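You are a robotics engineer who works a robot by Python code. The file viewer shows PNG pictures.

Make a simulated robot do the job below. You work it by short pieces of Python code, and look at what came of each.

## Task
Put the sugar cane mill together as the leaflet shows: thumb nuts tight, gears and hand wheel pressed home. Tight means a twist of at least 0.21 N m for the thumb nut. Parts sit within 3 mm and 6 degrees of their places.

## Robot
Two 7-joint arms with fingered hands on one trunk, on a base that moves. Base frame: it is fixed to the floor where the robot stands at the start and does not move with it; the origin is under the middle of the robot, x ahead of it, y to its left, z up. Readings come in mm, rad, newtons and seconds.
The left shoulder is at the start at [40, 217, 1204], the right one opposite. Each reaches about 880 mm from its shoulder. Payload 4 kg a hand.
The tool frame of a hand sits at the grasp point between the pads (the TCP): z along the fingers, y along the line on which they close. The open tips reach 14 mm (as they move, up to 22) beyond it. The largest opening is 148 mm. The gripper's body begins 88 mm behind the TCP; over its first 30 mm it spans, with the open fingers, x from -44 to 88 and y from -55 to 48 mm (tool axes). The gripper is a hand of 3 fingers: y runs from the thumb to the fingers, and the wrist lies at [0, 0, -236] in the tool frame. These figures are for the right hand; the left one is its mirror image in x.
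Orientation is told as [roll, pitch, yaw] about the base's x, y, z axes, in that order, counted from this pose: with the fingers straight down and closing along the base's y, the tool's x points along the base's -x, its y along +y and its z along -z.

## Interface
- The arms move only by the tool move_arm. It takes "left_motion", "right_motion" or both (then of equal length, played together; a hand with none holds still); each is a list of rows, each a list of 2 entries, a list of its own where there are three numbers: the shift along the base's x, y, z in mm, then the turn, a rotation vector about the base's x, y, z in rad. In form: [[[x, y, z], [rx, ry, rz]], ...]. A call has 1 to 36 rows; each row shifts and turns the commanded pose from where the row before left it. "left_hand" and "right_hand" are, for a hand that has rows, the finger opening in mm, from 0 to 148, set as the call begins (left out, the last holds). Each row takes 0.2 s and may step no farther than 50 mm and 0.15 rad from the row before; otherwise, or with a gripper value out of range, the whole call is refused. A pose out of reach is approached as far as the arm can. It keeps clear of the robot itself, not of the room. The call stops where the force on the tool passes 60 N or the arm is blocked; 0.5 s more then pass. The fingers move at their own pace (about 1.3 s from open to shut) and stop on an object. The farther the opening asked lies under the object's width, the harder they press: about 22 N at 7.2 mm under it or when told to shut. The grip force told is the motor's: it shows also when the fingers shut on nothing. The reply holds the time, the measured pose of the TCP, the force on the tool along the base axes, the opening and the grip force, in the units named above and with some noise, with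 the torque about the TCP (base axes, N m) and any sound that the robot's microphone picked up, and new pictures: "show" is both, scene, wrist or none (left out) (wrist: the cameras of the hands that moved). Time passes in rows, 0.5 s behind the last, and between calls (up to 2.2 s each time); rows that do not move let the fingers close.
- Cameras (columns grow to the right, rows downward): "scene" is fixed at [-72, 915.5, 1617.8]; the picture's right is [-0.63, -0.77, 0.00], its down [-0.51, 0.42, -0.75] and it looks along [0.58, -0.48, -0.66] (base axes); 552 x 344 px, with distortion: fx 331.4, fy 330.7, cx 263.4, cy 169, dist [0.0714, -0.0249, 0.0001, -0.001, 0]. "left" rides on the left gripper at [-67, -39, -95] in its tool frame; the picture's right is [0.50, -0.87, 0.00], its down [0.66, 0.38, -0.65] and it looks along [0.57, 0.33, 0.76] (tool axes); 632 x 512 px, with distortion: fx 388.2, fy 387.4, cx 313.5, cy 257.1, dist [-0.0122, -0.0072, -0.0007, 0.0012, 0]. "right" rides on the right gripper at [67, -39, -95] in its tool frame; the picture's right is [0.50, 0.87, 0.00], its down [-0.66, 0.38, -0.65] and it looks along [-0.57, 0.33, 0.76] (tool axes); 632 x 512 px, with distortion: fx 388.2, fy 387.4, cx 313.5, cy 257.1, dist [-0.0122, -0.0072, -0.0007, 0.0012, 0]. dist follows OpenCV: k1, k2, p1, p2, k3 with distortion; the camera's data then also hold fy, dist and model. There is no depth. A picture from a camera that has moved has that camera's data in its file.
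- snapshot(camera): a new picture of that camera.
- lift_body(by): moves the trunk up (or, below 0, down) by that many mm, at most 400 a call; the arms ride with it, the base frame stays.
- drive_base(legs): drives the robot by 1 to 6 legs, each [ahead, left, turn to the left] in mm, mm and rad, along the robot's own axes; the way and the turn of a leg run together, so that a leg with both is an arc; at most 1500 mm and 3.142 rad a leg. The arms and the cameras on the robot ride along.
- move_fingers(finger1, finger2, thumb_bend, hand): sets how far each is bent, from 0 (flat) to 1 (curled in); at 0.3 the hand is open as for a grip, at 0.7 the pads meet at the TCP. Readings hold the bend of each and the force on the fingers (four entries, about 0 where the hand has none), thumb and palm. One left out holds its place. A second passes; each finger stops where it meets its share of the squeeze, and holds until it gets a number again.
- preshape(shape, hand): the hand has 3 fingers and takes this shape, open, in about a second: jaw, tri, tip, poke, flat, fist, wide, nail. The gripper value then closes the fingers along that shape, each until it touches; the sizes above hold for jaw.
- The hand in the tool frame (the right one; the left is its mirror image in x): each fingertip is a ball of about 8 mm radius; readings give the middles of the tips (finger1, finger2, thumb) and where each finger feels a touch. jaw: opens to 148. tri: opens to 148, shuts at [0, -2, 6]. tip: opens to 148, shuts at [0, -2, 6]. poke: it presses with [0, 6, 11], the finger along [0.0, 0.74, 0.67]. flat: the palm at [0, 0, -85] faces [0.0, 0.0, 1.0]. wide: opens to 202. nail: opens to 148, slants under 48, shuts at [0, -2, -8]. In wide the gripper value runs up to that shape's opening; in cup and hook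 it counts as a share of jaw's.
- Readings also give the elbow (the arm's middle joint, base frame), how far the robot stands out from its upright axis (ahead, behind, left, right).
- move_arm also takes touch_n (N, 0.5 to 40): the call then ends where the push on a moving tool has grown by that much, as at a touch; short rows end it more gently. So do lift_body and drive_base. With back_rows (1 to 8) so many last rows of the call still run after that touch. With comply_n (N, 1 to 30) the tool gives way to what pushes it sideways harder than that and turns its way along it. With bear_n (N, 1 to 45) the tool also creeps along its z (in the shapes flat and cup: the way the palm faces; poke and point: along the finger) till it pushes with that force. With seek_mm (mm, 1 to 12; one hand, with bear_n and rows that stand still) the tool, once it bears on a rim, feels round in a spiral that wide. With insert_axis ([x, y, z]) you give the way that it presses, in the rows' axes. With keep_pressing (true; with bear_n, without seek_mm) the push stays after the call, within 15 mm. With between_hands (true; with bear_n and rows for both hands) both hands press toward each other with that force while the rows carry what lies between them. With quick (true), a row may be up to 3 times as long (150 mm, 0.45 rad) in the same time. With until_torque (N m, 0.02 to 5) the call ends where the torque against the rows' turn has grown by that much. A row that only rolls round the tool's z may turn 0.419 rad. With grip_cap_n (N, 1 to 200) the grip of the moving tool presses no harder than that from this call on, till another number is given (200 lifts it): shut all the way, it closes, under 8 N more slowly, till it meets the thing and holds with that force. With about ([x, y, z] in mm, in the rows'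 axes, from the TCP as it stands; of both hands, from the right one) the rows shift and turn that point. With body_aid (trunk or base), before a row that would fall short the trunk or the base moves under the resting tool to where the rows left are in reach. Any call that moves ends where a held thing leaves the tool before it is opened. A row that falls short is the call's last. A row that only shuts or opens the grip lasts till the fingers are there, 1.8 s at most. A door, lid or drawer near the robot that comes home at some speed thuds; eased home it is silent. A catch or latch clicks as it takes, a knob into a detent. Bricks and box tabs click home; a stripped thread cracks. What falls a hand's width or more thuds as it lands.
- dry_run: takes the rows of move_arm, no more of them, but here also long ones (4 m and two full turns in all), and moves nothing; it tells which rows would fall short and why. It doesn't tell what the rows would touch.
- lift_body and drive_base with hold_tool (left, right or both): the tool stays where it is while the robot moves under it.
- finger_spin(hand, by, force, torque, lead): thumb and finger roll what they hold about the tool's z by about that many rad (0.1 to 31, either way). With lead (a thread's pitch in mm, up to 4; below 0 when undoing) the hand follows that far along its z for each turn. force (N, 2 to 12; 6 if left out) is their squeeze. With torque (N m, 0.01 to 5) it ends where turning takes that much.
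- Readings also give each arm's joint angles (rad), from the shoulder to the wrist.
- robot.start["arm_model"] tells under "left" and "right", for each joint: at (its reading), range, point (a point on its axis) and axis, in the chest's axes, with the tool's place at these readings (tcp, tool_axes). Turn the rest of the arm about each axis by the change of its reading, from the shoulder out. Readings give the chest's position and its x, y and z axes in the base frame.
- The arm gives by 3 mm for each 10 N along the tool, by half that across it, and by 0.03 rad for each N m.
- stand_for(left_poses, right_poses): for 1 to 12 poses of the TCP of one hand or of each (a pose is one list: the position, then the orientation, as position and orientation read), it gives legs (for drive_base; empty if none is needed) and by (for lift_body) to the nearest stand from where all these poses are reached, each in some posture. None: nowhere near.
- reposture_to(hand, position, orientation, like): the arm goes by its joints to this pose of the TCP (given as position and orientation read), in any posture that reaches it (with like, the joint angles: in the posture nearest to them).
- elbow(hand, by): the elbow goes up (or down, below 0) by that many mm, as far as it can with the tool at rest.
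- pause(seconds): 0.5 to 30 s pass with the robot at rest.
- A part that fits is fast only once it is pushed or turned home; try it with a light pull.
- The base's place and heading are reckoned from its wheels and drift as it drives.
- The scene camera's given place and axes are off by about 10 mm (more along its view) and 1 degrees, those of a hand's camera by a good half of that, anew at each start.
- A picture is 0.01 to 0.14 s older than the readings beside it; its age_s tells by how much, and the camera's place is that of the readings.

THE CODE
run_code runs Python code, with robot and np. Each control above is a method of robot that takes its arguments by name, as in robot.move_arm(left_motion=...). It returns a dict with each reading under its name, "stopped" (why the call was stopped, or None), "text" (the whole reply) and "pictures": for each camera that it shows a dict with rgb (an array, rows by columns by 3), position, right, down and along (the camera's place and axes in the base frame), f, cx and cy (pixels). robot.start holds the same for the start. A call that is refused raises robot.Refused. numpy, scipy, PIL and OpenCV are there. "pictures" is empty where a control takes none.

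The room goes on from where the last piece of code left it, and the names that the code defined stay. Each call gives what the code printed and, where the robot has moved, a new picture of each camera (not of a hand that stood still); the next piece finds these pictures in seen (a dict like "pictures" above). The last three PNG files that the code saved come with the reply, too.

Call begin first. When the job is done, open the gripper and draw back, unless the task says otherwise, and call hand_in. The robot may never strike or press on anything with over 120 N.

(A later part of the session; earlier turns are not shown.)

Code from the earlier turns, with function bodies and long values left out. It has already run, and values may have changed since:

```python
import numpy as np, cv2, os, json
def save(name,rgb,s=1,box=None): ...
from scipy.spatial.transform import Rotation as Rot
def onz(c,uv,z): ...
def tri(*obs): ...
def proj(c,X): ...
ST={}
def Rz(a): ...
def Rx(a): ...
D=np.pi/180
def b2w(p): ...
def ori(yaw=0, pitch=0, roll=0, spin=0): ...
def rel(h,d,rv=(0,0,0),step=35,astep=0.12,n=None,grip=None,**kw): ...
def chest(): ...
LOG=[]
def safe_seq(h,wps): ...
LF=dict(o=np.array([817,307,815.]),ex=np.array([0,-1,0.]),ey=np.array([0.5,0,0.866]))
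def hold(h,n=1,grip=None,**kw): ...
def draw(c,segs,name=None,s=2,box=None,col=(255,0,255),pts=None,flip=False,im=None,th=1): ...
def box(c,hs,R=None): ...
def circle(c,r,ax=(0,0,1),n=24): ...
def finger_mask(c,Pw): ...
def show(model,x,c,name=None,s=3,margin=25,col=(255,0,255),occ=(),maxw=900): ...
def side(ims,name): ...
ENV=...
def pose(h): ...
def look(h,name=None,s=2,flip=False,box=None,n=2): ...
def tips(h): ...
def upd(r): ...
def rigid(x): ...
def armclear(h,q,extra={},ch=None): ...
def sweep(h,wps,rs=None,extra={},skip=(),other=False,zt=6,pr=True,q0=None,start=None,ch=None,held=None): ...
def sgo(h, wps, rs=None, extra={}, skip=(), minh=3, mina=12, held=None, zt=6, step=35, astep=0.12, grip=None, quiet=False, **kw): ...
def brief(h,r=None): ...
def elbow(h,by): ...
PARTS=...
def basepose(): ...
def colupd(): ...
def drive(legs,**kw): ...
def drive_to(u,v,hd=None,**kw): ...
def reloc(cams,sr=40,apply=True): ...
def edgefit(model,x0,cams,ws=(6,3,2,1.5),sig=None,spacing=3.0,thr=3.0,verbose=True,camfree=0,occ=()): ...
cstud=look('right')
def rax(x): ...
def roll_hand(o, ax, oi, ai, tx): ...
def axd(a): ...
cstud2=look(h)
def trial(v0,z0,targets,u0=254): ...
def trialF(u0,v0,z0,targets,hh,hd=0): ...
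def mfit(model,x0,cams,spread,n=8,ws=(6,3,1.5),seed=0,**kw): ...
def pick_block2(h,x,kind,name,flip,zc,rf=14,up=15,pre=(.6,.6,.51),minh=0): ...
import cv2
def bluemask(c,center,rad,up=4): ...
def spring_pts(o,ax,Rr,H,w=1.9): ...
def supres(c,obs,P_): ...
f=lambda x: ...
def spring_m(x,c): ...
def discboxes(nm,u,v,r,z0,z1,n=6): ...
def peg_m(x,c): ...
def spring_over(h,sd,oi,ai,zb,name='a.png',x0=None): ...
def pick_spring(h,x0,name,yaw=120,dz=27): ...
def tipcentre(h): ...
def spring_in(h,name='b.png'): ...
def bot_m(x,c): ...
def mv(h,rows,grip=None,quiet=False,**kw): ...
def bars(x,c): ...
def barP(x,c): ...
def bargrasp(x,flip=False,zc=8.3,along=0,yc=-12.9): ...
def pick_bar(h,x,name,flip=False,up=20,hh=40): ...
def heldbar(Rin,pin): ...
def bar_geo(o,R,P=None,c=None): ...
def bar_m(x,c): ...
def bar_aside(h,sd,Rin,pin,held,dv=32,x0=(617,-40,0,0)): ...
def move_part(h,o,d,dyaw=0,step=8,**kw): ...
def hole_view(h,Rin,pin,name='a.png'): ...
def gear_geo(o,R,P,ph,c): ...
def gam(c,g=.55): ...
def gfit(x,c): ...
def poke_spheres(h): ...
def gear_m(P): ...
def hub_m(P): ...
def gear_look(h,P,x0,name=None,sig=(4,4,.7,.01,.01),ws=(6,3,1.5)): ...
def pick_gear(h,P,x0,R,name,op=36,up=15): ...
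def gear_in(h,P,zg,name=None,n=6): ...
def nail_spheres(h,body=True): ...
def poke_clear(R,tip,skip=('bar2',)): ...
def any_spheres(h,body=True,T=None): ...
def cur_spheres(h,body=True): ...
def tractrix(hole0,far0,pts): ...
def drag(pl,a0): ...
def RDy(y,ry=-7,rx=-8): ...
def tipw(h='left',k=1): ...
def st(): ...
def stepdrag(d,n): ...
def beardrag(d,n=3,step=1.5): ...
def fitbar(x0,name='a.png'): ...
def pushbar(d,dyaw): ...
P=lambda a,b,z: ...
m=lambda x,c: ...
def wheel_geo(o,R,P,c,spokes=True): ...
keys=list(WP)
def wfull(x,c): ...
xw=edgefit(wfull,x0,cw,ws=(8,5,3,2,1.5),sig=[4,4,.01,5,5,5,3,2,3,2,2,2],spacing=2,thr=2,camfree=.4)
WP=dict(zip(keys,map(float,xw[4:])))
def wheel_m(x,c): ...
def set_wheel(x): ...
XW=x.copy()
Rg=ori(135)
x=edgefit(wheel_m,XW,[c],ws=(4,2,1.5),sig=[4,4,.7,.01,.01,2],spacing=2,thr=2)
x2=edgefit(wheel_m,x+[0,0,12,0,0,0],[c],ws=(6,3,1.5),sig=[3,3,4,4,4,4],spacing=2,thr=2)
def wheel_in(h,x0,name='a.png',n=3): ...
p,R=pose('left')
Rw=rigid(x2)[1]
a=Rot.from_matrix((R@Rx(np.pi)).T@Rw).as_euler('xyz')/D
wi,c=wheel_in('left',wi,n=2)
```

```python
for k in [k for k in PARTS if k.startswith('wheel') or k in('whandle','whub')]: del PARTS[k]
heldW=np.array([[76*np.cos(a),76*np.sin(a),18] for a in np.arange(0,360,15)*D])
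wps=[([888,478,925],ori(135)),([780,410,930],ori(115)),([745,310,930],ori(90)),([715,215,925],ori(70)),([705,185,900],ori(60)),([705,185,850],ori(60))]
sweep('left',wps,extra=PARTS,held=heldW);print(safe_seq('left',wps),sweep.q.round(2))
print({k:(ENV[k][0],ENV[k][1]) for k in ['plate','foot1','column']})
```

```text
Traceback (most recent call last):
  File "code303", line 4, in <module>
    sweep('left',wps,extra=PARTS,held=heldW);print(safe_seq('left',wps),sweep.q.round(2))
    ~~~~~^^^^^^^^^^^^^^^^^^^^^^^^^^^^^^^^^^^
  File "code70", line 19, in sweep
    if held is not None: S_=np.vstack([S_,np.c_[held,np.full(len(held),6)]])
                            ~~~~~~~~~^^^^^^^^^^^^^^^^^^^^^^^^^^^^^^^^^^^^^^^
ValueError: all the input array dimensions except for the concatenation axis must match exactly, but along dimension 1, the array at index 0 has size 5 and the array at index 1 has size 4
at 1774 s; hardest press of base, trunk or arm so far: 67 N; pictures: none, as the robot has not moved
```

```python
heldW=np.array([[76*np.cos(a),76*np.sin(a),18,7] for a in np.arange(0,360,10)*D]+[[40*np.cos(a),40*np.sin(a),18,6] for a in np.arange(0,360,20)*D])
sweep('left',wps,extra=PARTS,held=heldW,skip=('table',));print(safe_seq('left',wps),sweep.q.round(2))
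print({k:(ENV[k][0],ENV[k][1]) for k in ['plate','foot1','column']})
```

```text
hand (57.0, 'nut1', 'held', 0.0) arm (92.6, 'house', 8)  
  hand (37.8, 'supB', 'held', 1.0) arm (92.6, 'house', 8)  
  hand (30.4, 'leaf', 'held', 0.7) arm (162.8, 'leaf', 22)  
  hand (32.6, 'supB', 'held', 0.78) arm (139.1, 'barL', 22)  
  hand (38.7, 'supB', 'held', 0.25) arm (98.9, 'barL', 22)  
  hand (22.0, 'plate', 'held', 1.0) arm (77.8, 'barL', 22)  
every row is in reach [-1.15  2.11 -0.37  2.25  0.12 -0.54  0.13]
{'plate': (array([617.4, -40. , 828. ]), array([ 90., 120.,   7.])), 'foot1': (array([617.4,  45. , 865. ]), array([52., 10., 34.])), 'column': (array([255.837, 348.738, 552.6  ]), array([205. , 165. , 552.6]))}
at 1774 s; hardest press of base, trunk or arm so far: 67 N; pictures: scene
```

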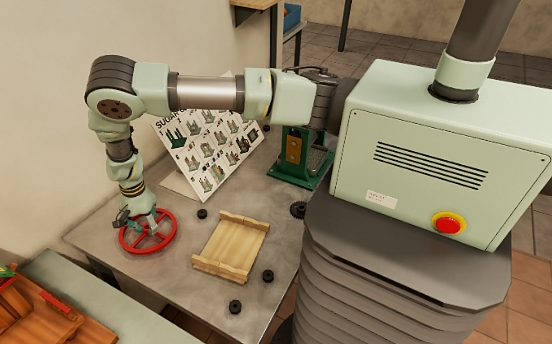

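```python
sgo('left',wps[:1],extra=PARTS,held=heldW,step=8,skip=('table',))
sgo('left',[([820,430,930],ori(122))],extra=PARTS,held=heldW,step=10)
print(b2w(ST['left_elbow']).round());elbow('left',-70)
sgo('left',wps[1:3],extra=PARTS,held=heldW,step=10);tips('left');print(b2w(ST['left_elbow']).round())
sweep('left',wps[3:],extra=PARTS,held=heldW,skip=('table',));print(safe_seq('left',wps[3:]),sweep.q.round(2))
```

```text
l t=1777 p=[888.1 478.1 924.8] o=[ -0.3   0.1 135.2] F=[ 0.   0.1 -3.1] T=[ 0.03  0.03 -0.01] gap=26.3 gf=22.1 ff=[22.7 18.6 17.9  0. ] q=[ 1.03  2.33 -2.3   1.73 -1.2   0.53  1.14]
l t=1779 p=[819.8 429.7 930.1] o=[ -0.2  -0.2 122.2] F=[-0.   0.1 -2.5] T=[0.04 0.   0.02] gap=26.3 gf=22.1 ff=[22.5 18.4 17.7  0.1] q=[ 0.67  2.22 -2.23  2.06 -1.62  0.12  1.74]
[ 777.  446. 1445.]
l t=1781 p=[819.8 429.7 930.1] o=[ -0.3  -0.3 122.2] F=[-0.8 -0.1 -3.8] T=[ 0.02  0.06 -0.02] gap=26.7 gf=22.1 ff=[22.9 18.5 17.9  0.1] q=[ 1.23  2.52 -2.17  2.06 -1.94  0.86  1.43]
  elbow [ 706.  576. 1376.]
l t=1786 p=[744.8 309.9 930.3] o=[ 0.  -0.1 89.8] F=[ 0.3  0.4 -2.9] T=[ 0.04  0.01 -0.02] gap=26.7 gf=22.0 ff=[22.5 18.  17.3  0.1] q=[ 1.04  2.2  -2.07  2.4  -2.38  0.85  1.72]
  arm clear (131.1, 'house', 8)
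  tips r [20.8 18.5 20. ] z [5.  4.9 5.3] bend [0.63, 0.64, 0.63] {'left_touch': [[-13.9, 9.1, 6.5], [12.1, 7.8, 4.8], [-0.6, -14.0, 4.7]]}
[ 782.  480. 1385.]
  hand (32.7, 'supB', 'held', 0.78) arm (134.8, 'house', 8)  
  hand (38.7, 'supB', 'held', 0.25) arm (98.9, 'barL', 22)  
  hand (22.0, 'plate', 'held', 1.0) arm (77.7, 'barL', 22)  
every row is in reach [ 0.95  1.66 -1.96  2.25 -2.57  0.94  1.69]
at 1786 s; hardest press of base, trunk or arm so far: 67 N; pictures: scene, left
```

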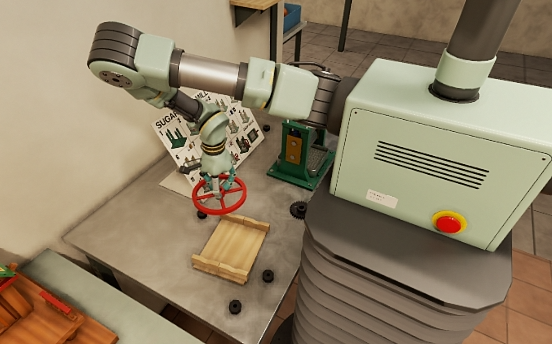

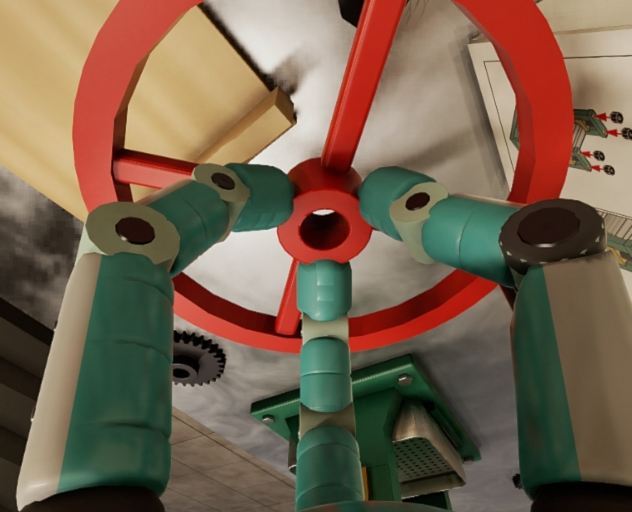

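```python
wps=[([712,215,925],ori(72)),([692,195,900],ori(62)),([692,195,853],ori(62))]
sgo('left',wps,extra=PARTS,held=heldW,step=8,skip=('table',));hold('left',3)
r=rel('left',[0,0,-12],step=.8,touch_n=3.5);hold('left',3)
```

```text
l t=1792 p=[691.6 194.8 853.2] o=[-0.1  0.  61.9] F=[ 0.1  0.4 -3.6] T=[0.04 0.   0.  ] gap=26.6 gf=22.1 ff=[22.3 17.2 16.5  0. ] q=[ 0.95  1.66 -2.    2.33 -2.68  0.98  1.81]
l t=1793 p=[691.6 194.8 853.2] o=[-0.1  0.  61.9] F=[ 0.5 -0.4 -3.5] T=[0.01 0.03 0.  ] gap=26.3 gf=21.9 ff=[22.2 17.2 16.2  0. ] q=[ 0.95  1.66 -2.    2.33 -2.67  0.98  1.81]
l t=1796 p=[691.1 194.7 844.5] o=[-0.2 -0.1 61.9] F=[ 0.2 -0.2 -2.2] T=[-0.   -0.03  0.01] gap=26.4 gf=22.1 ff=[22.9 17.8 16.8  0. ] q=[ 0.94  1.64 -2.02  2.3  -2.7   0.96  1.85]
  STOPPED: stopped in row 15 (left hand): the force on the tool changed by as much as was asked; the commanded pose now l
l t=1798 p=[691.1 194.7 844.5] o=[-0.2 -0.1 62. ] F=[-0.2 -0.1 -2.7] T=[-0.05 -0.03  0.06] gap=26.3 gf=21.9 ff=[23.  17.8 16.9  0.1] q=[ 0.94  1.64 -2.02  2.3  -2.7   0.96  1.85]
at 1798 s; hardest press of base, trunk or arm so far: 67 N; pictures: scene, left
```

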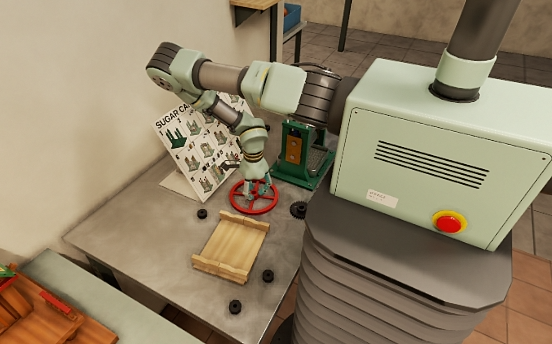

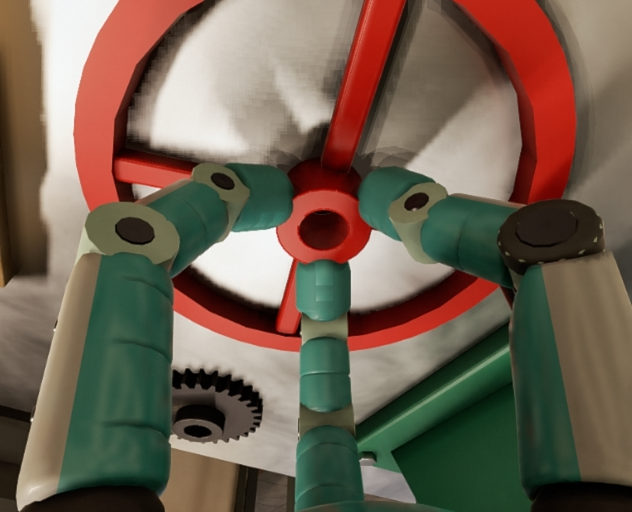

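```python
rel('left',[0,0,-.7],n=1,quiet=True);hold('left',2);hold('left',2,44,quiet=True);hold('left',2,quiet=True)
rel('left',[0,0,50],step=6,touch_n=4);hold('left',2,quiet=True)
c=look('left');XW=mfit(wheel_m,[691,195,821,0,0,-73],[c],[1,1,0,0,0,6],n=8,ws=(6,3,1.5),sig=[4,4,.7,.01,.01,6],spacing=2,thr=2);show(wheel_m,XW,c,'a.png',s=2);set_wheel(XW)
```

```text
l t=1800 p=[691.1 194.7 843.8] o=[-0.2 -0.1 62. ] F=[0.  1.  0.2] T=[-0.   -0.03 -0.02] gap=26.3 gf=22.5 ff=[23.3 17.6 17.4  0.1] q=[ 0.94  1.64 -2.02  2.3  -2.7   0.96  1.85]
l t=1805 p=[690.6 194.9 894.5] o=[-0.   0.1 61.9] F=[-0.7 -0.2  0.7] T=[ 0.03  0.01 -0.02] gap=44.9 gf=0.1 ff=[0. 0. 0. 0.] q=[ 0.96  1.77 -1.89  2.41 -2.57  1.06  1.68]
  1002 [690.17 195.15 821.95   0.     0.   -71.61] [(521, 0.27)]
  1002 [690.17 195.15 821.95   0.     0.   -71.61] [(521, 0.27)]
  1002 [690.17 195.15 821.95   0.     0.   -71.61] [(521, 0.27)]
at 1806 s; hardest press of base, trunk or arm so far: 67 N; pictures: scene, left, a.png
```

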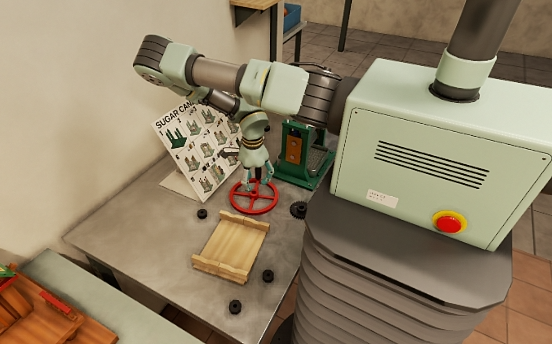

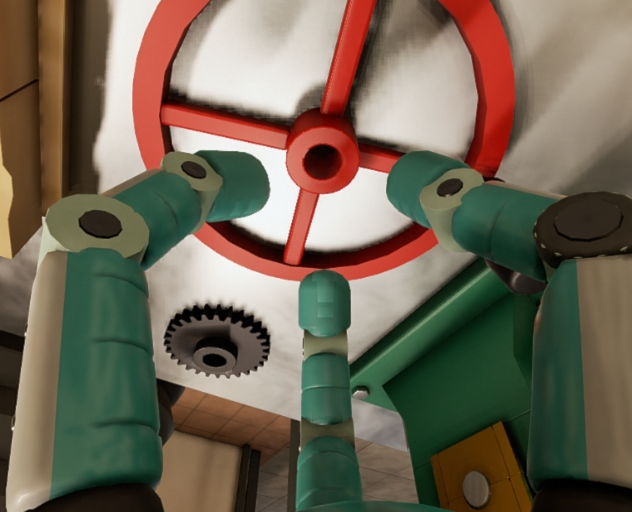

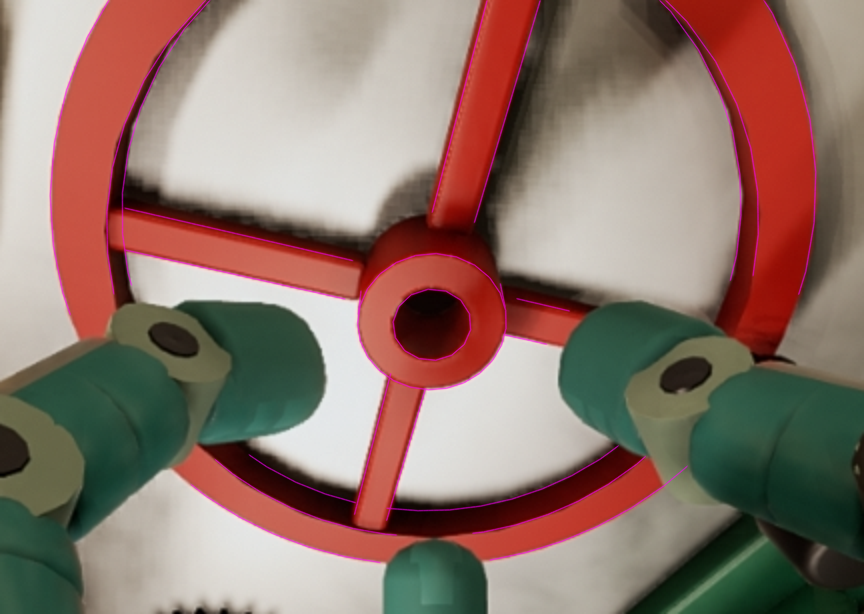

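```python
sgo('left',[([700,185,960],ori(60)),([750,150,1080],ori(55)),([720,80,1170],ori(55)),([620,-10,1190],ori(60))],extra=PARTS,step=20)
print(basepose());brief('right')
```

```text
l t=1811 p=[ 620.2  -10.4 1190.1] o=[ 0.  -0.6 59.9] F=[ 0.1 -0.5  0.9] T=[-0.    0.02  0.  ] gap=44.9 gf=0.2 ff=[0. 0. 0. 0.] q=[ 1.37  1.2  -0.87  2.14 -2.58  2.8   0.77]
(np.float64(255.83731742840266), np.float64(348.7376874291494), np.float64(-89.90247329020336))
r t=1811 p=[ -65.     1.8 1180.7] o=[ -0.1   0.1 -82.4] F=[-0.3 -0.2 -0.4] T=[ 0.03  0.01 -0.02] gap=147.2 gf=0.0 ff=[0. 0. 0. 0.] q=[ 1.69  1.2  -1.28  2.26 -2.15  2.34  1.68]
at 1811 s; hardest press of base, trunk or arm so far: 67 N; pictures: scene, left
```

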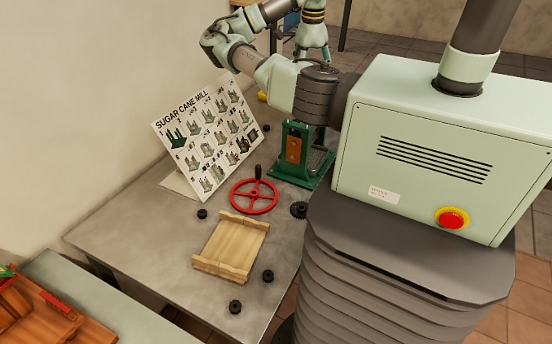

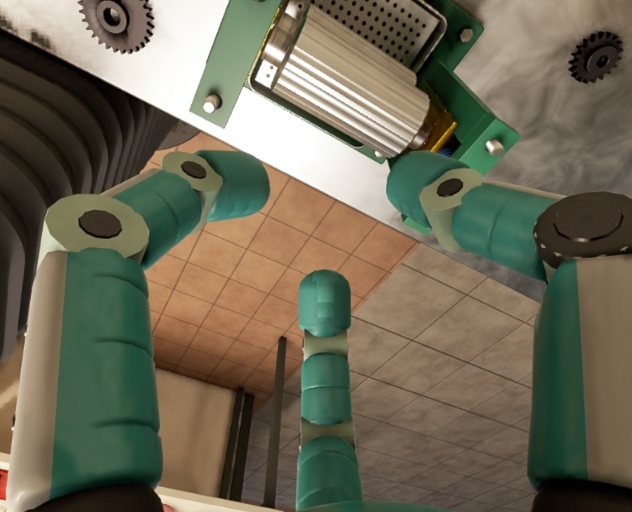

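```python
print(b2w(ST['left_elbow']).round());elbow('left',90)
drive_to(148,348);drive_to(148,70);drive([[0,0,(0-basepose()[2])*D]])
brief('left');brief('right')
```

```text
[ 804.  151. 1298.]
l t=1813 p=[ 620.2  -10.4 1190.1] o=[ 0.1 -0.5 59.9] F=[ 0.6 -0.7  0.8] T=[ 0.    0.   -0.03] gap=44.9 gf=0.0 ff=[0.  0.  0.1 0.1] q=[ 2.18  1.26 -1.86  2.14 -2.    2.13  1.18]
  elbow [ 813.  187. 1379.]
base [146.6 346.  -90.2] None []
base [151.5  71.9 -89.8] None []
base [153.7  65.8  -1. ] None []
l t=1822 p=[ 515.8  430.2 1189.7] o=[  0.   -0.3 149.3] F=[ 1.1 -0.7  0.3] T=[-0.02 -0.01 -0.01] gap=44.8 gf=0.1 ff=[0.1 0.1 0.  0.1] q=[ 2.18  1.26 -1.86  2.14 -2.    2.13  1.18]
r t=1822 p=[ 494.  -258.7 1180.1] o=[-0.1  0.1  6.8] F=[0.1 0.  0.7] T=[0.02 0.   0.02] gap=147.2 gf=0.1 ff=[0.1 0.  0.1 0.1] q=[ 1.71  1.2  -1.31  2.26 -2.14  2.33  1.68]
at 1822 s; hardest press of base, trunk or arm so far: 67 N; pictures: scene, right, left
```

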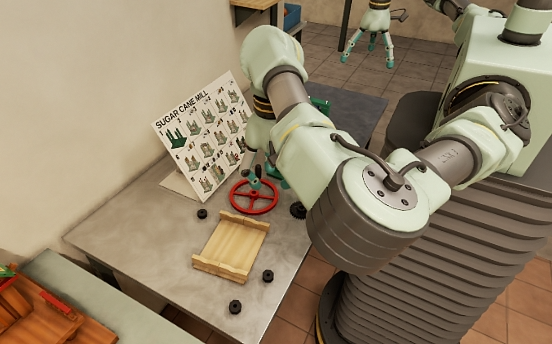

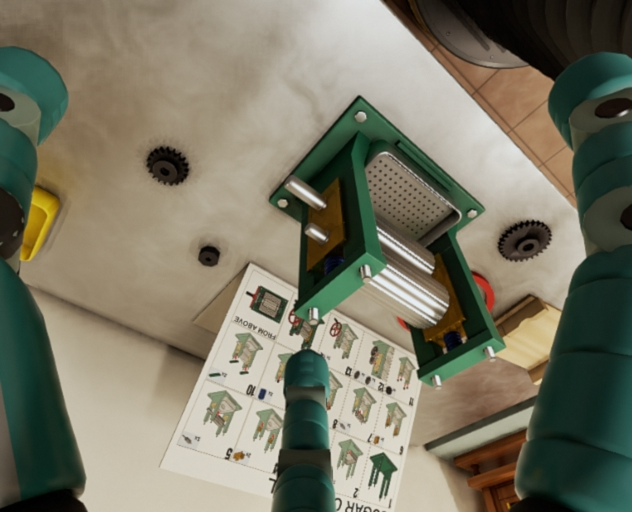

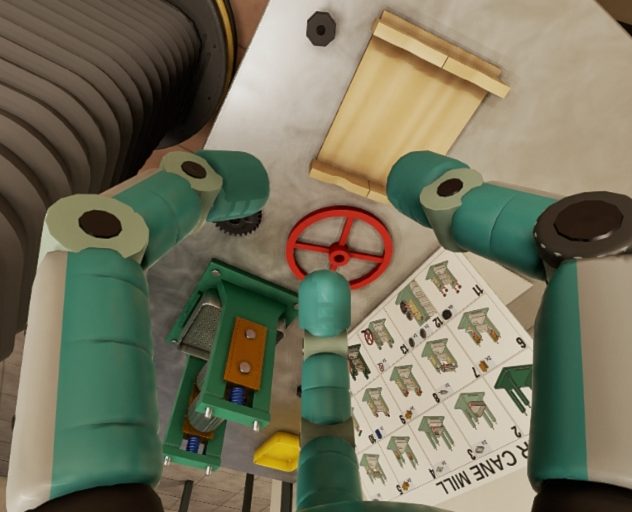

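```python
hold('left',2,148,quiet=True)
sgo('left',[([560,340,1170],ori(170))],step=20,quiet=True);sgo('right',[([560,-320,1180],ori(10))],step=20,quiet=True);hold('left',2,quiet=True)
cs=[look('left'),look('right')];z=reloc(cs,sr=55);colupd();print(basepose())
if abs(z[3])<8:
    drive_to(198,55,0);hold('left',2,quiet=True);cs=[look('left'),look('right')];z=reloc(cs,sr=40);colupd();print(basepose())
```

```text
reloc n [91, 90] shift [ 1.4 21.6 -0.2] rot deg 1.84 med 0.13 view dev 0.9
(np.float64(153.22901824139262), np.float64(66.49801321185787), np.float64(0.8037797375707748))
base [150.2  71.2   0.3] None []
base [195.9  52.9   0.2] None []
reloc n [106, 109] shift [ 0.1 -0.1 -0.3] rot deg 0.01 med 0.13 view dev 0.9
(np.float64(195.9887269013794), np.float64(52.709832187721204), np.float64(0.2405479431033231))
at 1832 s; hardest press of base, trunk or arm so far: 67 N; pictures: scene, right, left
```

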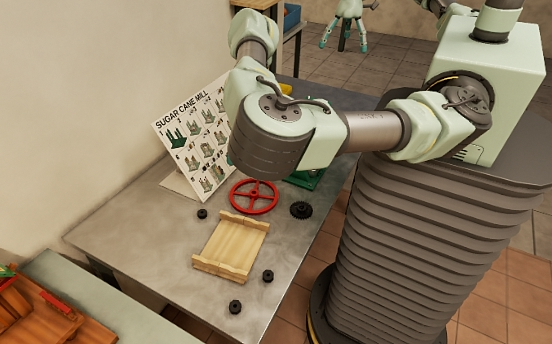

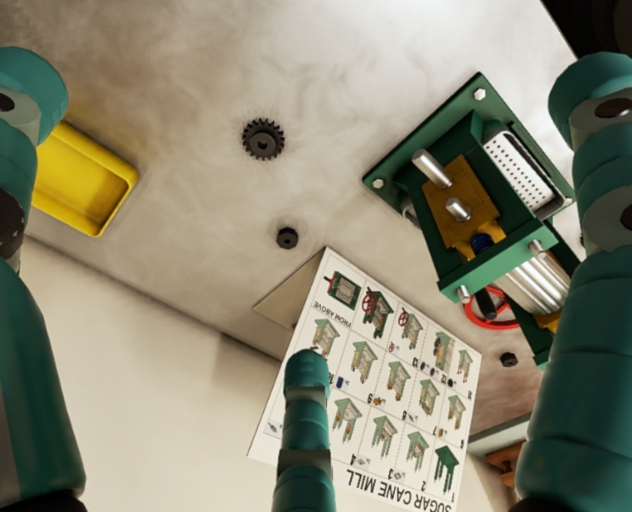

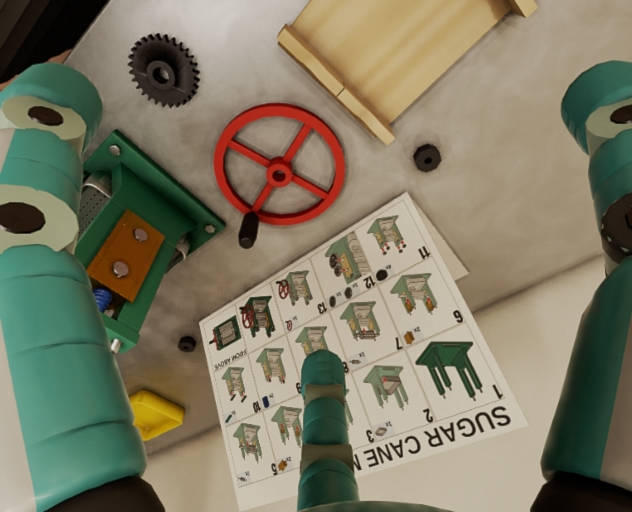

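```python
print(LF)
def leafview(v0,v1,t0,t1,s=6):
    # points on the leaflet: t along slope from the bottom edge
    b=ENV['leaf'];cen,hs,R=b;o=cen-R[:,0]*2-R[:,2]*150
    vs=np.arange(v1,v0,-1/s);ts=np.arange(t1,t0,-1/s);T,V=np.meshgrid(ts,vs,indexing='ij')
    P=o+T[...,None]*R[:,2];P[...,1]=V;mid=P[P.shape[0]//2,P.shape[1]//2];best=[]
    for i,c in enumerate(LOG):
        cs_=np.array([P[0,0],P[0,-1],P[-1,0],P[-1,-1]])
        if ((cs_-c['position'])@c['along']).min()<30 or (c['position']-mid)@R[:,0]>0: continue
        uv=proj(c,cs_);H,W=c['rgb'].shape[:2]
        if (uv<0).any() or (uv[:,0]>W).any() or (uv[:,1]>H).any(): continue
        if finger_mask(c,P[::40,::40].reshape(-1,3)).mean()>.05: continue
        best.append((-cv2.contourArea(uv[[0,1,3,2]].astype(np.float32)),i))
    best.sort();c=LOG[best[0][1]];uv=proj(c,P).astype(np.float32);print(best[:3])
    return cv2.remap(np.ascontiguousarray(c['rgb']),uv[...,0],uv[...,1],cv2.INTER_CUBIC)
side([leafview(215,305,0,95),leafview(130,220,0,95)],'a.png');side([leafview(50,140,0,95),leafview(-35,55,0,95)],'b.png')
```

```text
{'o': array([817., 307., 815.]), 'ex': array([ 0., -1.,  0.]), 'ey': array([0.5  , 0.   , 0.866])}
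[(-13931.086405875278, 17), (-10426.195842889108, 35), (-7806.006229508494, 211)]
[(-14079.500622468826, 17), (-10486.562906340725, 0), (-6720.2896637019, 189)]
[(-14055.827430746518, 17), (-11235.954652774846, 127), (-10968.876094665378, 105)]
[(-10587.075777762802, 0), (-6917.350941997371, 106), (-6109.906678120606, 18)]
at 1832 s; hardest press of base, trunk or arm so far: 67 N; pictures: a.png, b.png
```

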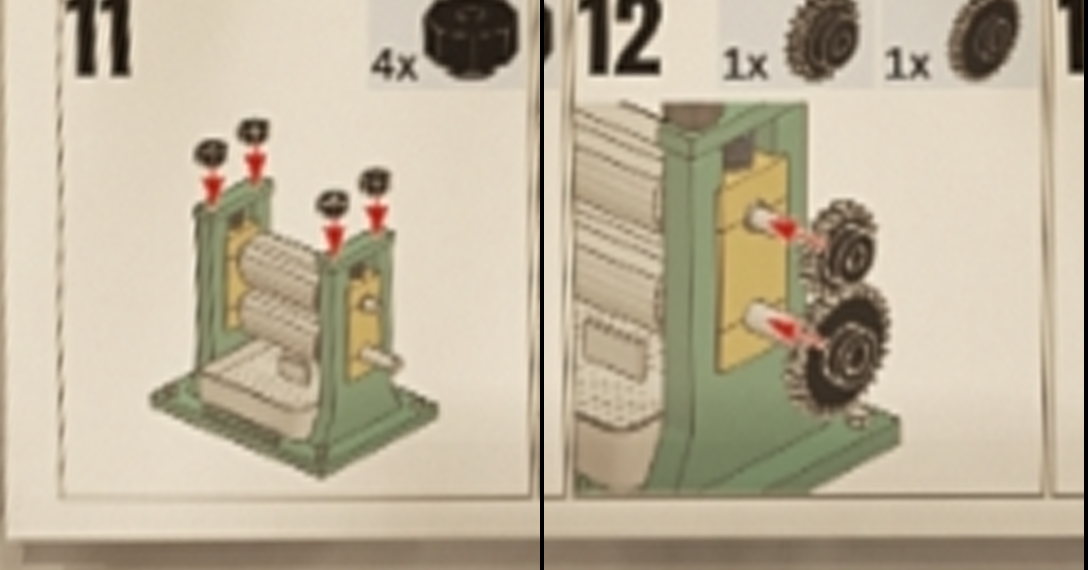

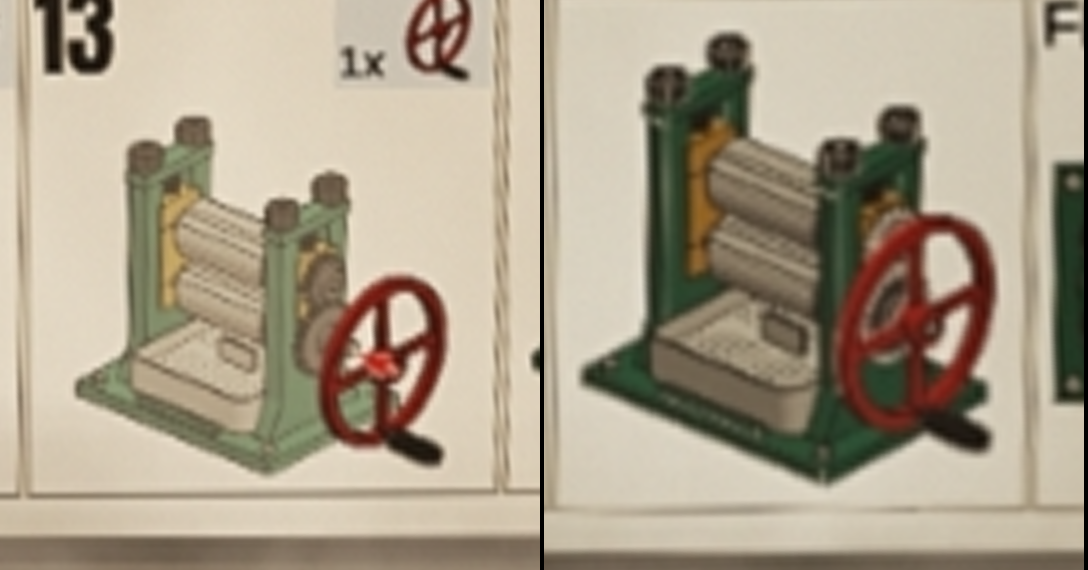

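```python
brief('left');print(b2w(ST['left_elbow']).round(),chest()[0])
cn=[]
for p,yaw in[([520,440,900],150),([515,425,880],220)]:
    sgo('left',[([p[0],p[1],p[2]+60],ori(yaw)),(p,ori(yaw))],extra=PARTS,step=20);hold('left',3,quiet=True);c=look('left');cn.append(c)
    P_=proj(c,np.array([[506,441,832.]]))[0].astype(int);save('ab'[len(cn)-1]+'.png',gam(c,.6)['rgb'],6,(P_[0]-70,P_[1]-70,P_[0]+70,P_[1]+70))
```

```text
l t=1832 p=[ 599.8  331.8 1172.3] o=[ -0.2  -0.3 170.9] F=[ 0.1 -1.5  0.4] T=[0.01 0.02 0.  ] gap=147.3 gf=0.0 ff=[0. 0. 0. 0.] q=[ 1.99  1.   -1.72  2.09 -1.94  2.01  1.82]
[ 442.  558. 1381.] [ 203.152   51.132 1297.1  ]
l t=1839 p=[520.4 439.8 899.7] o=[  0.2   0.1 149.9] F=[-0.1 -0.1  0.4] T=[0.04 0.01 0.  ] gap=147.3 gf=0.1 ff=[0.1 0.  0.  0.1] q=[ 1.36  1.33 -1.95  2.14 -2.33  1.31  1.59]
  arm clear (18.0, 'house', 8)
l t=1844 p=[515.3 424.9 879.9] o=[   0.1   -0.1 -140. ] F=[-0.1  0.1 -0.4] T=[-0.01  0.04 -0.03] gap=147.3 gf=0.1 ff=[0.1 0.1 0.1 0. ] q=[ 1.19  1.3  -1.82  2.16 -2.4   1.33  2.87]
  arm clear (17.7, 'house', 8)
at 1844 s; hardest press of base, trunk or arm so far: 67 N; pictures: scene, left, a.png, b.png
```

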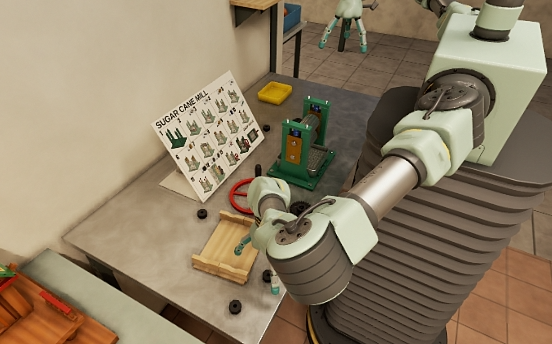

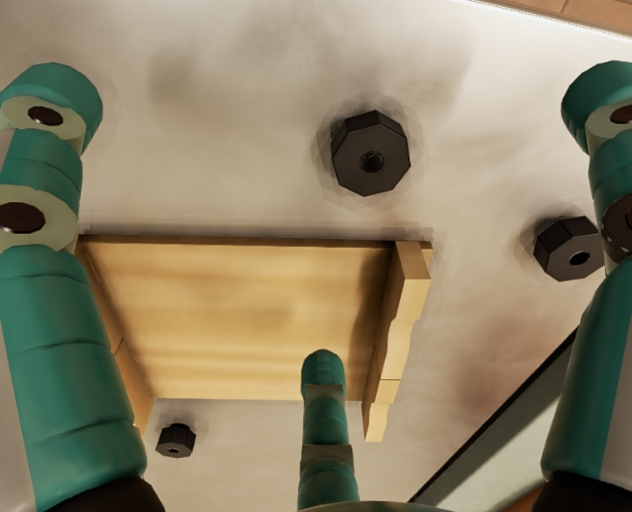

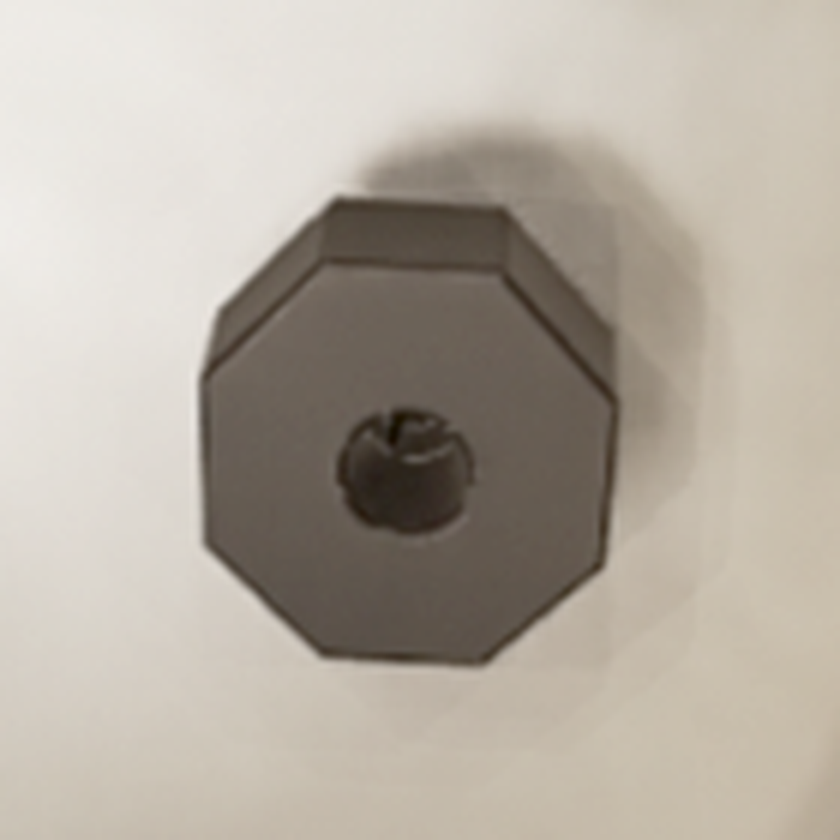

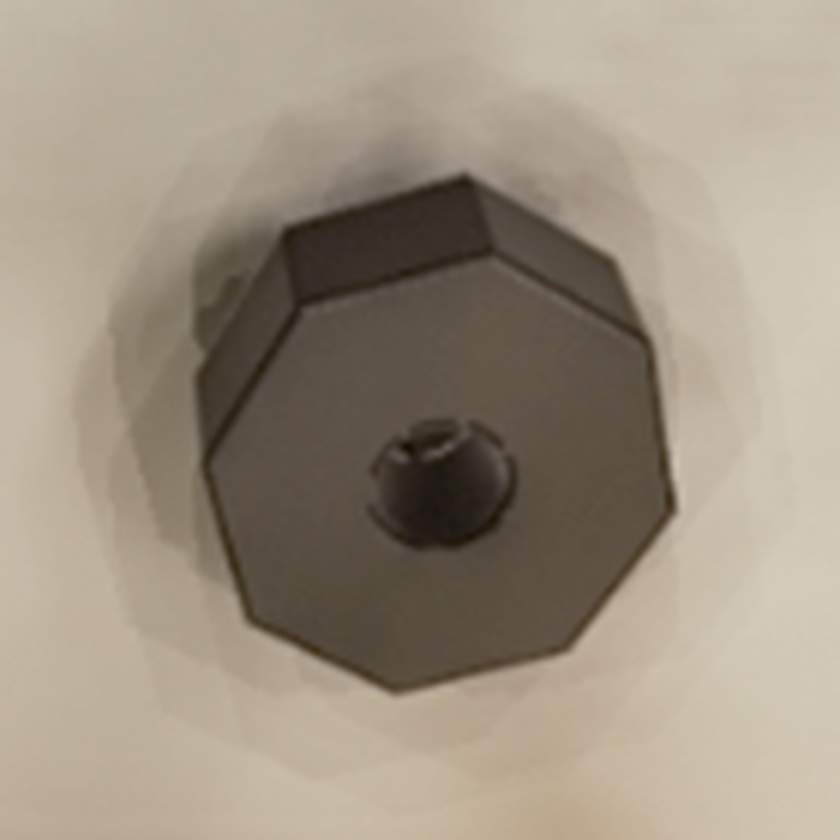

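```python
NP=dict(ro=15.,H=19.,z0=5.,rb=4.2)
def nut_geo(o,R,P,c):
    v=lambda k,z:o+R@[P['ro']*np.cos(k*np.pi/4),P['ro']*np.sin(k*np.pi/4),z]
    sg=[[v(k,P['H']),v(k+1,P['H'])] for k in range(8)]+[[v(k,P['z0']),v(k+1,P['z0'])] for k in range(8)]+[[v(k,P['z0']),v(k,P['H'])] for k in range(8)]+circle(o+R[:,2]*P['H'],P['rb'],R[:,2],n=12)
    a=P['ro']*np.cos(np.pi/8)-.15
    oc=[box(o+R[:,2]*(P['H']+P['z0'])/2,[a,a*np.tan(np.pi/8),(P['H']-P['z0'])/2-.1],R@Rz(np.pi/8+k*np.pi/4)) for k in range(4)]
    return sg,oc
nk=list(NP)
def nfull(x,c): return nut_geo(*rigid([x[0],x[1],821,0,0,x[2]]),dict(zip(nk,x[3:])),c)
def uvof(c,a,b,ctr=(506,441,832.)):
    P_=proj(c,np.array([ctr]))[0].astype(int);return (P_[0]-70+a/6,P_[1]-70+b/6)
hp=tri((cn[0],uvof(cn[0],405,470)),(cn[1],uvof(cn[1],441,485)));print(hp)
v1=onz(cn[1],uvof(cn[1],676,510),hp[0][2]);print(v1,np.linalg.norm(v1-hp[0]));an=np.degrees(np.arctan2(*(v1-hp[0])[[1,0]]))
gn=[gam(c,.6) for c in cn]
xn=edgefit(nfull,np.r_[hp[0][:2],an,15,hp[0][2]-821,5,4.2],gn,ws=(5,3,1.5),sig=[3,3,5,2,2,4,1],spacing=1,thr=2,camfree=.3)
side([show(nfull,xn,c,s=5,maxw=600) for c in gn],'a.png')
```

```text
(array([505.172, 441.103, 842.052]), array([0.263, 0.263]))
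[504.431 456.509 842.052] 15.423376383259924
fit [505.32 440.99  94.16  15.6   21.07   7.71   4.83] n/med px [(230, 0.3), (226, 0.29)]
cam shifts [[0.3, -0.1, -0.0], [-0.3, 0.1, 0.0]]
at 1844 s; hardest press of base, trunk or arm so far: 67 N; pictures: a.png
```

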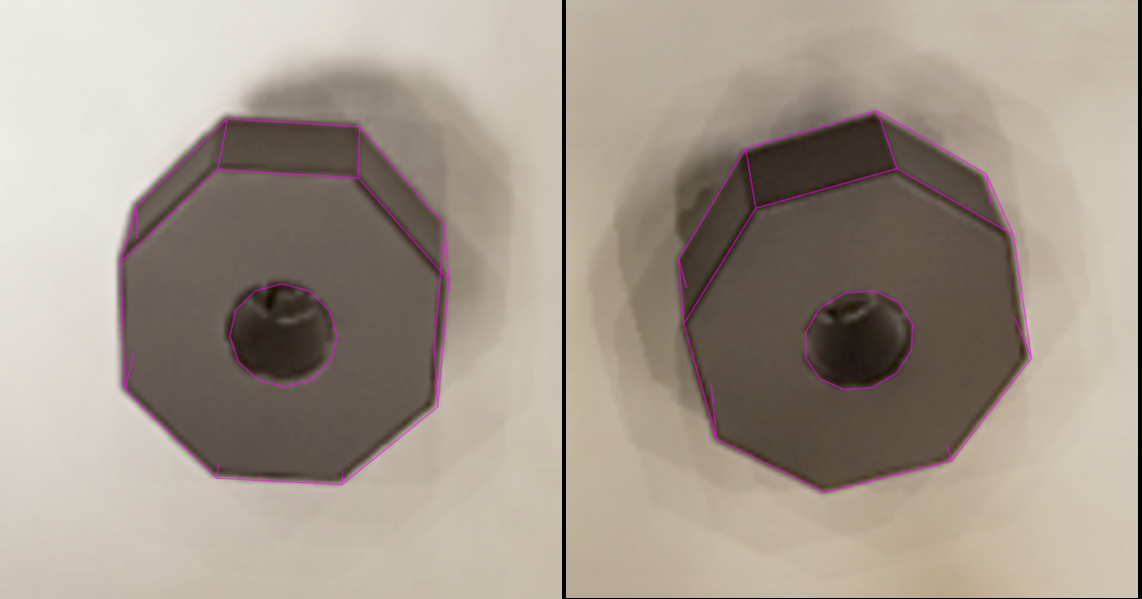

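```python
NP=dict(zip(nk,map(float,xn[3:])))
def nut_m(x,c): return nut_geo(*rigid(x),NP,c)
ims=[]
for c in(cstud,cstud2):
    for u,v in[(584.4,45),(650.4,45),(584.4,-125),(650.4,-125)]:
        P0=np.array([u,v,1048.]);w=c['position']-P0
        if (-w)@c['along']<20: continue
        uv=proj(c,P0[None])[0]
        if not(20<uv[0]<610 and 20<uv[1]<490): continue
        n=np.cross([0,0,1],w);n/=np.linalg.norm(n);zs=np.arange(1066,1030,-1/16);xs=np.arange(-9,9,1/16);Z,X=np.meshgrid(zs,xs,indexing='ij')
        P=P0*[1,1,0]+X[...,None]*n+Z[...,None]*np.array([0,0,1.]);uv=proj(c,P).astype(np.float32)
        ims.append(cv2.remap(np.ascontiguousarray(c['rgb']),uv[...,0],uv[...,1],cv2.INTER_CUBIC));print(u,v,np.linalg.norm(w).round(),w.round())
side(ims,'a.png')
```

```text
584.4 45 47.0 [-30. -17.  31.]
650.4 45 103.0 [-96. -17.  31.]
584.4 45 44.0 [-29. -18.  28.]
at 1844 s; hardest press of base, trunk or arm so far: 67 N; pictures: a.png
```

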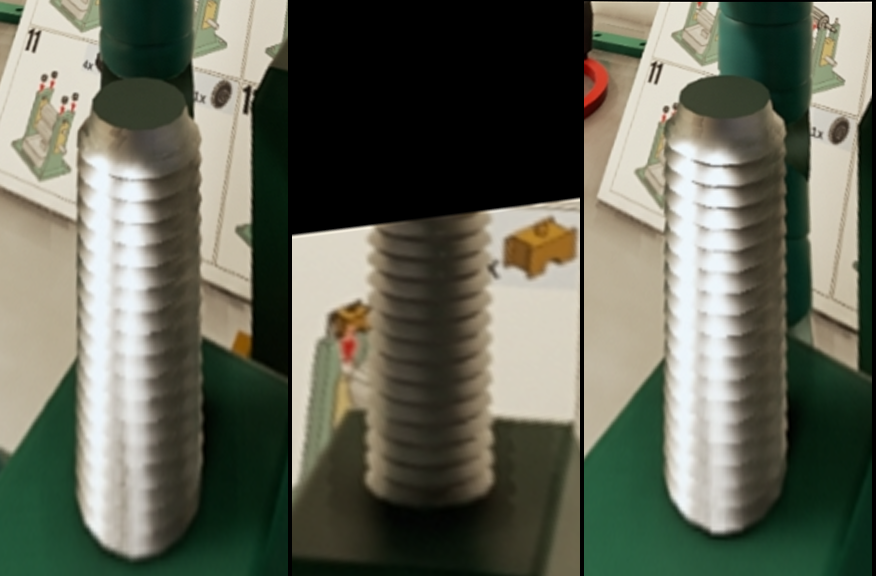

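```python
sgo('left',[([510,435,905],ori(150))],extra=PARTS,step=20);elbow('left',60);print(armclear('left',ST['left_joint angles'],PARTS))
upd(robot.preshape(shape='tip',hand='left'));print(ST['left_shape'],ST['left_fingertips'])
for g in(60,40,28):
    hold('left',1,g,quiet=True);hold('left',3,quiet=True);print(g,ST['left_finger_gap'],ST['left_fingertips'])
hold('left',1,40,quiet=True);hold('left',2,quiet=True)
```

```text
l t=1847 p=[510.  435.  905.2] o=[ -0.1  -0.2 149.8] F=[ 0.4  0.7 -0.5] T=[-0.01  0.01 -0.02] gap=147.3 gf=0.0 ff=[0.  0.2 0.  0. ] q=[ 1.35  1.35 -1.94  2.2  -2.36  1.35  1.61]
  arm clear (19.8, 'house', 8)
l t=1848 p=[510.  435.  905.2] o=[ -0.1  -0.1 149.9] F=[0.3 0.5 0.8] T=[-0.02  0.01  0.01] gap=147.3 gf=0.1 ff=[0.  0.1 0.1 0. ] q=[ 1.72  1.27 -2.42  2.18 -2.31  1.15  1.75]
   ['left hand out of reach, approached as far as the arm can: row 1']
  elbow [ 367.  610. 1309.]
(12.8, 'house', 8)
tip [[-70.1, 40.6, 6.4], [70.7, 40.2, 6.4], [-0.4, -81.9, 4.7]]
60 58.6 [[-32.6, 19.2, 5.6], [33.2, 18.4, 6.0], [0.0, -38.3, 6.9]]
40 38.7 [[-23.5, 14.9, 6.0], [23.8, 13.8, 5.8], [0.7, -27.8, 5.8]]
28 27.7 [[-18.9, 11.2, 6.1], [18.7, 11.2, 6.0], [-0.5, -22.9, 5.3]]
at 1857 s; hardest press of base, trunk or arm so far: 67 N; pictures: scene, left
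```

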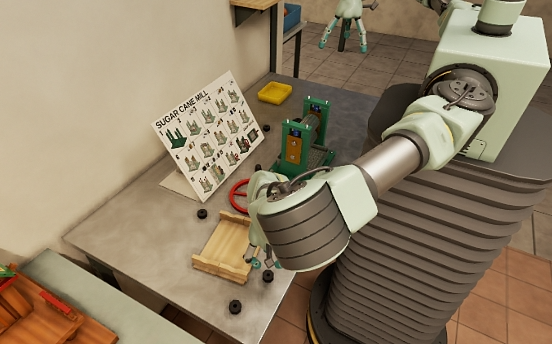

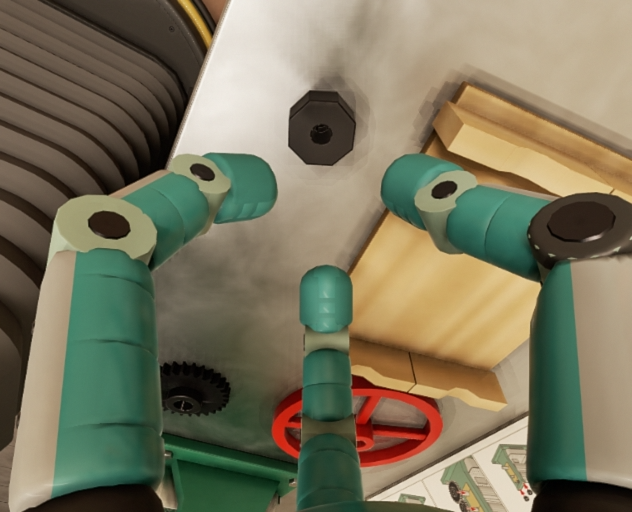

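```python
cand=[]
for i,c in enumerate(LOG):
    if c['rgb'].shape[0]<400: continue
    P=np.array([[800,850,950.],[800,850,1150.]])
    if ((P-c['position'])@c['along']).min()<100: continue
    uv=proj(c,P)
    if (uv>20).all() and (uv[:,0]<610).all() and (uv[:,1]<490).all() and not finger_mask(c,P).any(): cand.append(i)
print(cand,[LOG[i]['position'].round() for i in cand])
if cand:
    sel=[cand[0],cand[len(cand)//2],cand[-1]]
    b=ENV['house'];cs_=np.array([[x_,y_,z_] for x_ in(400,1100) for y_ in(690,) for z_ in(821,1400)])
    for n,i in zip('abc',sel): draw(LOG[i],[[cs_[0],cs_[1]],[cs_[0],cs_[2]],[cs_[1],cs_[3]],[cs_[2],cs_[3]]],n+'.png',s=1.3,flip=True)
```

```text
[159, 185] [array([ 605., -360., 1035.]), array([ 545., -408., 1068.])]
at 1857 s; hardest press of base, trunk or arm so far: 67 N; pictures: a.png, b.png, c.png
```

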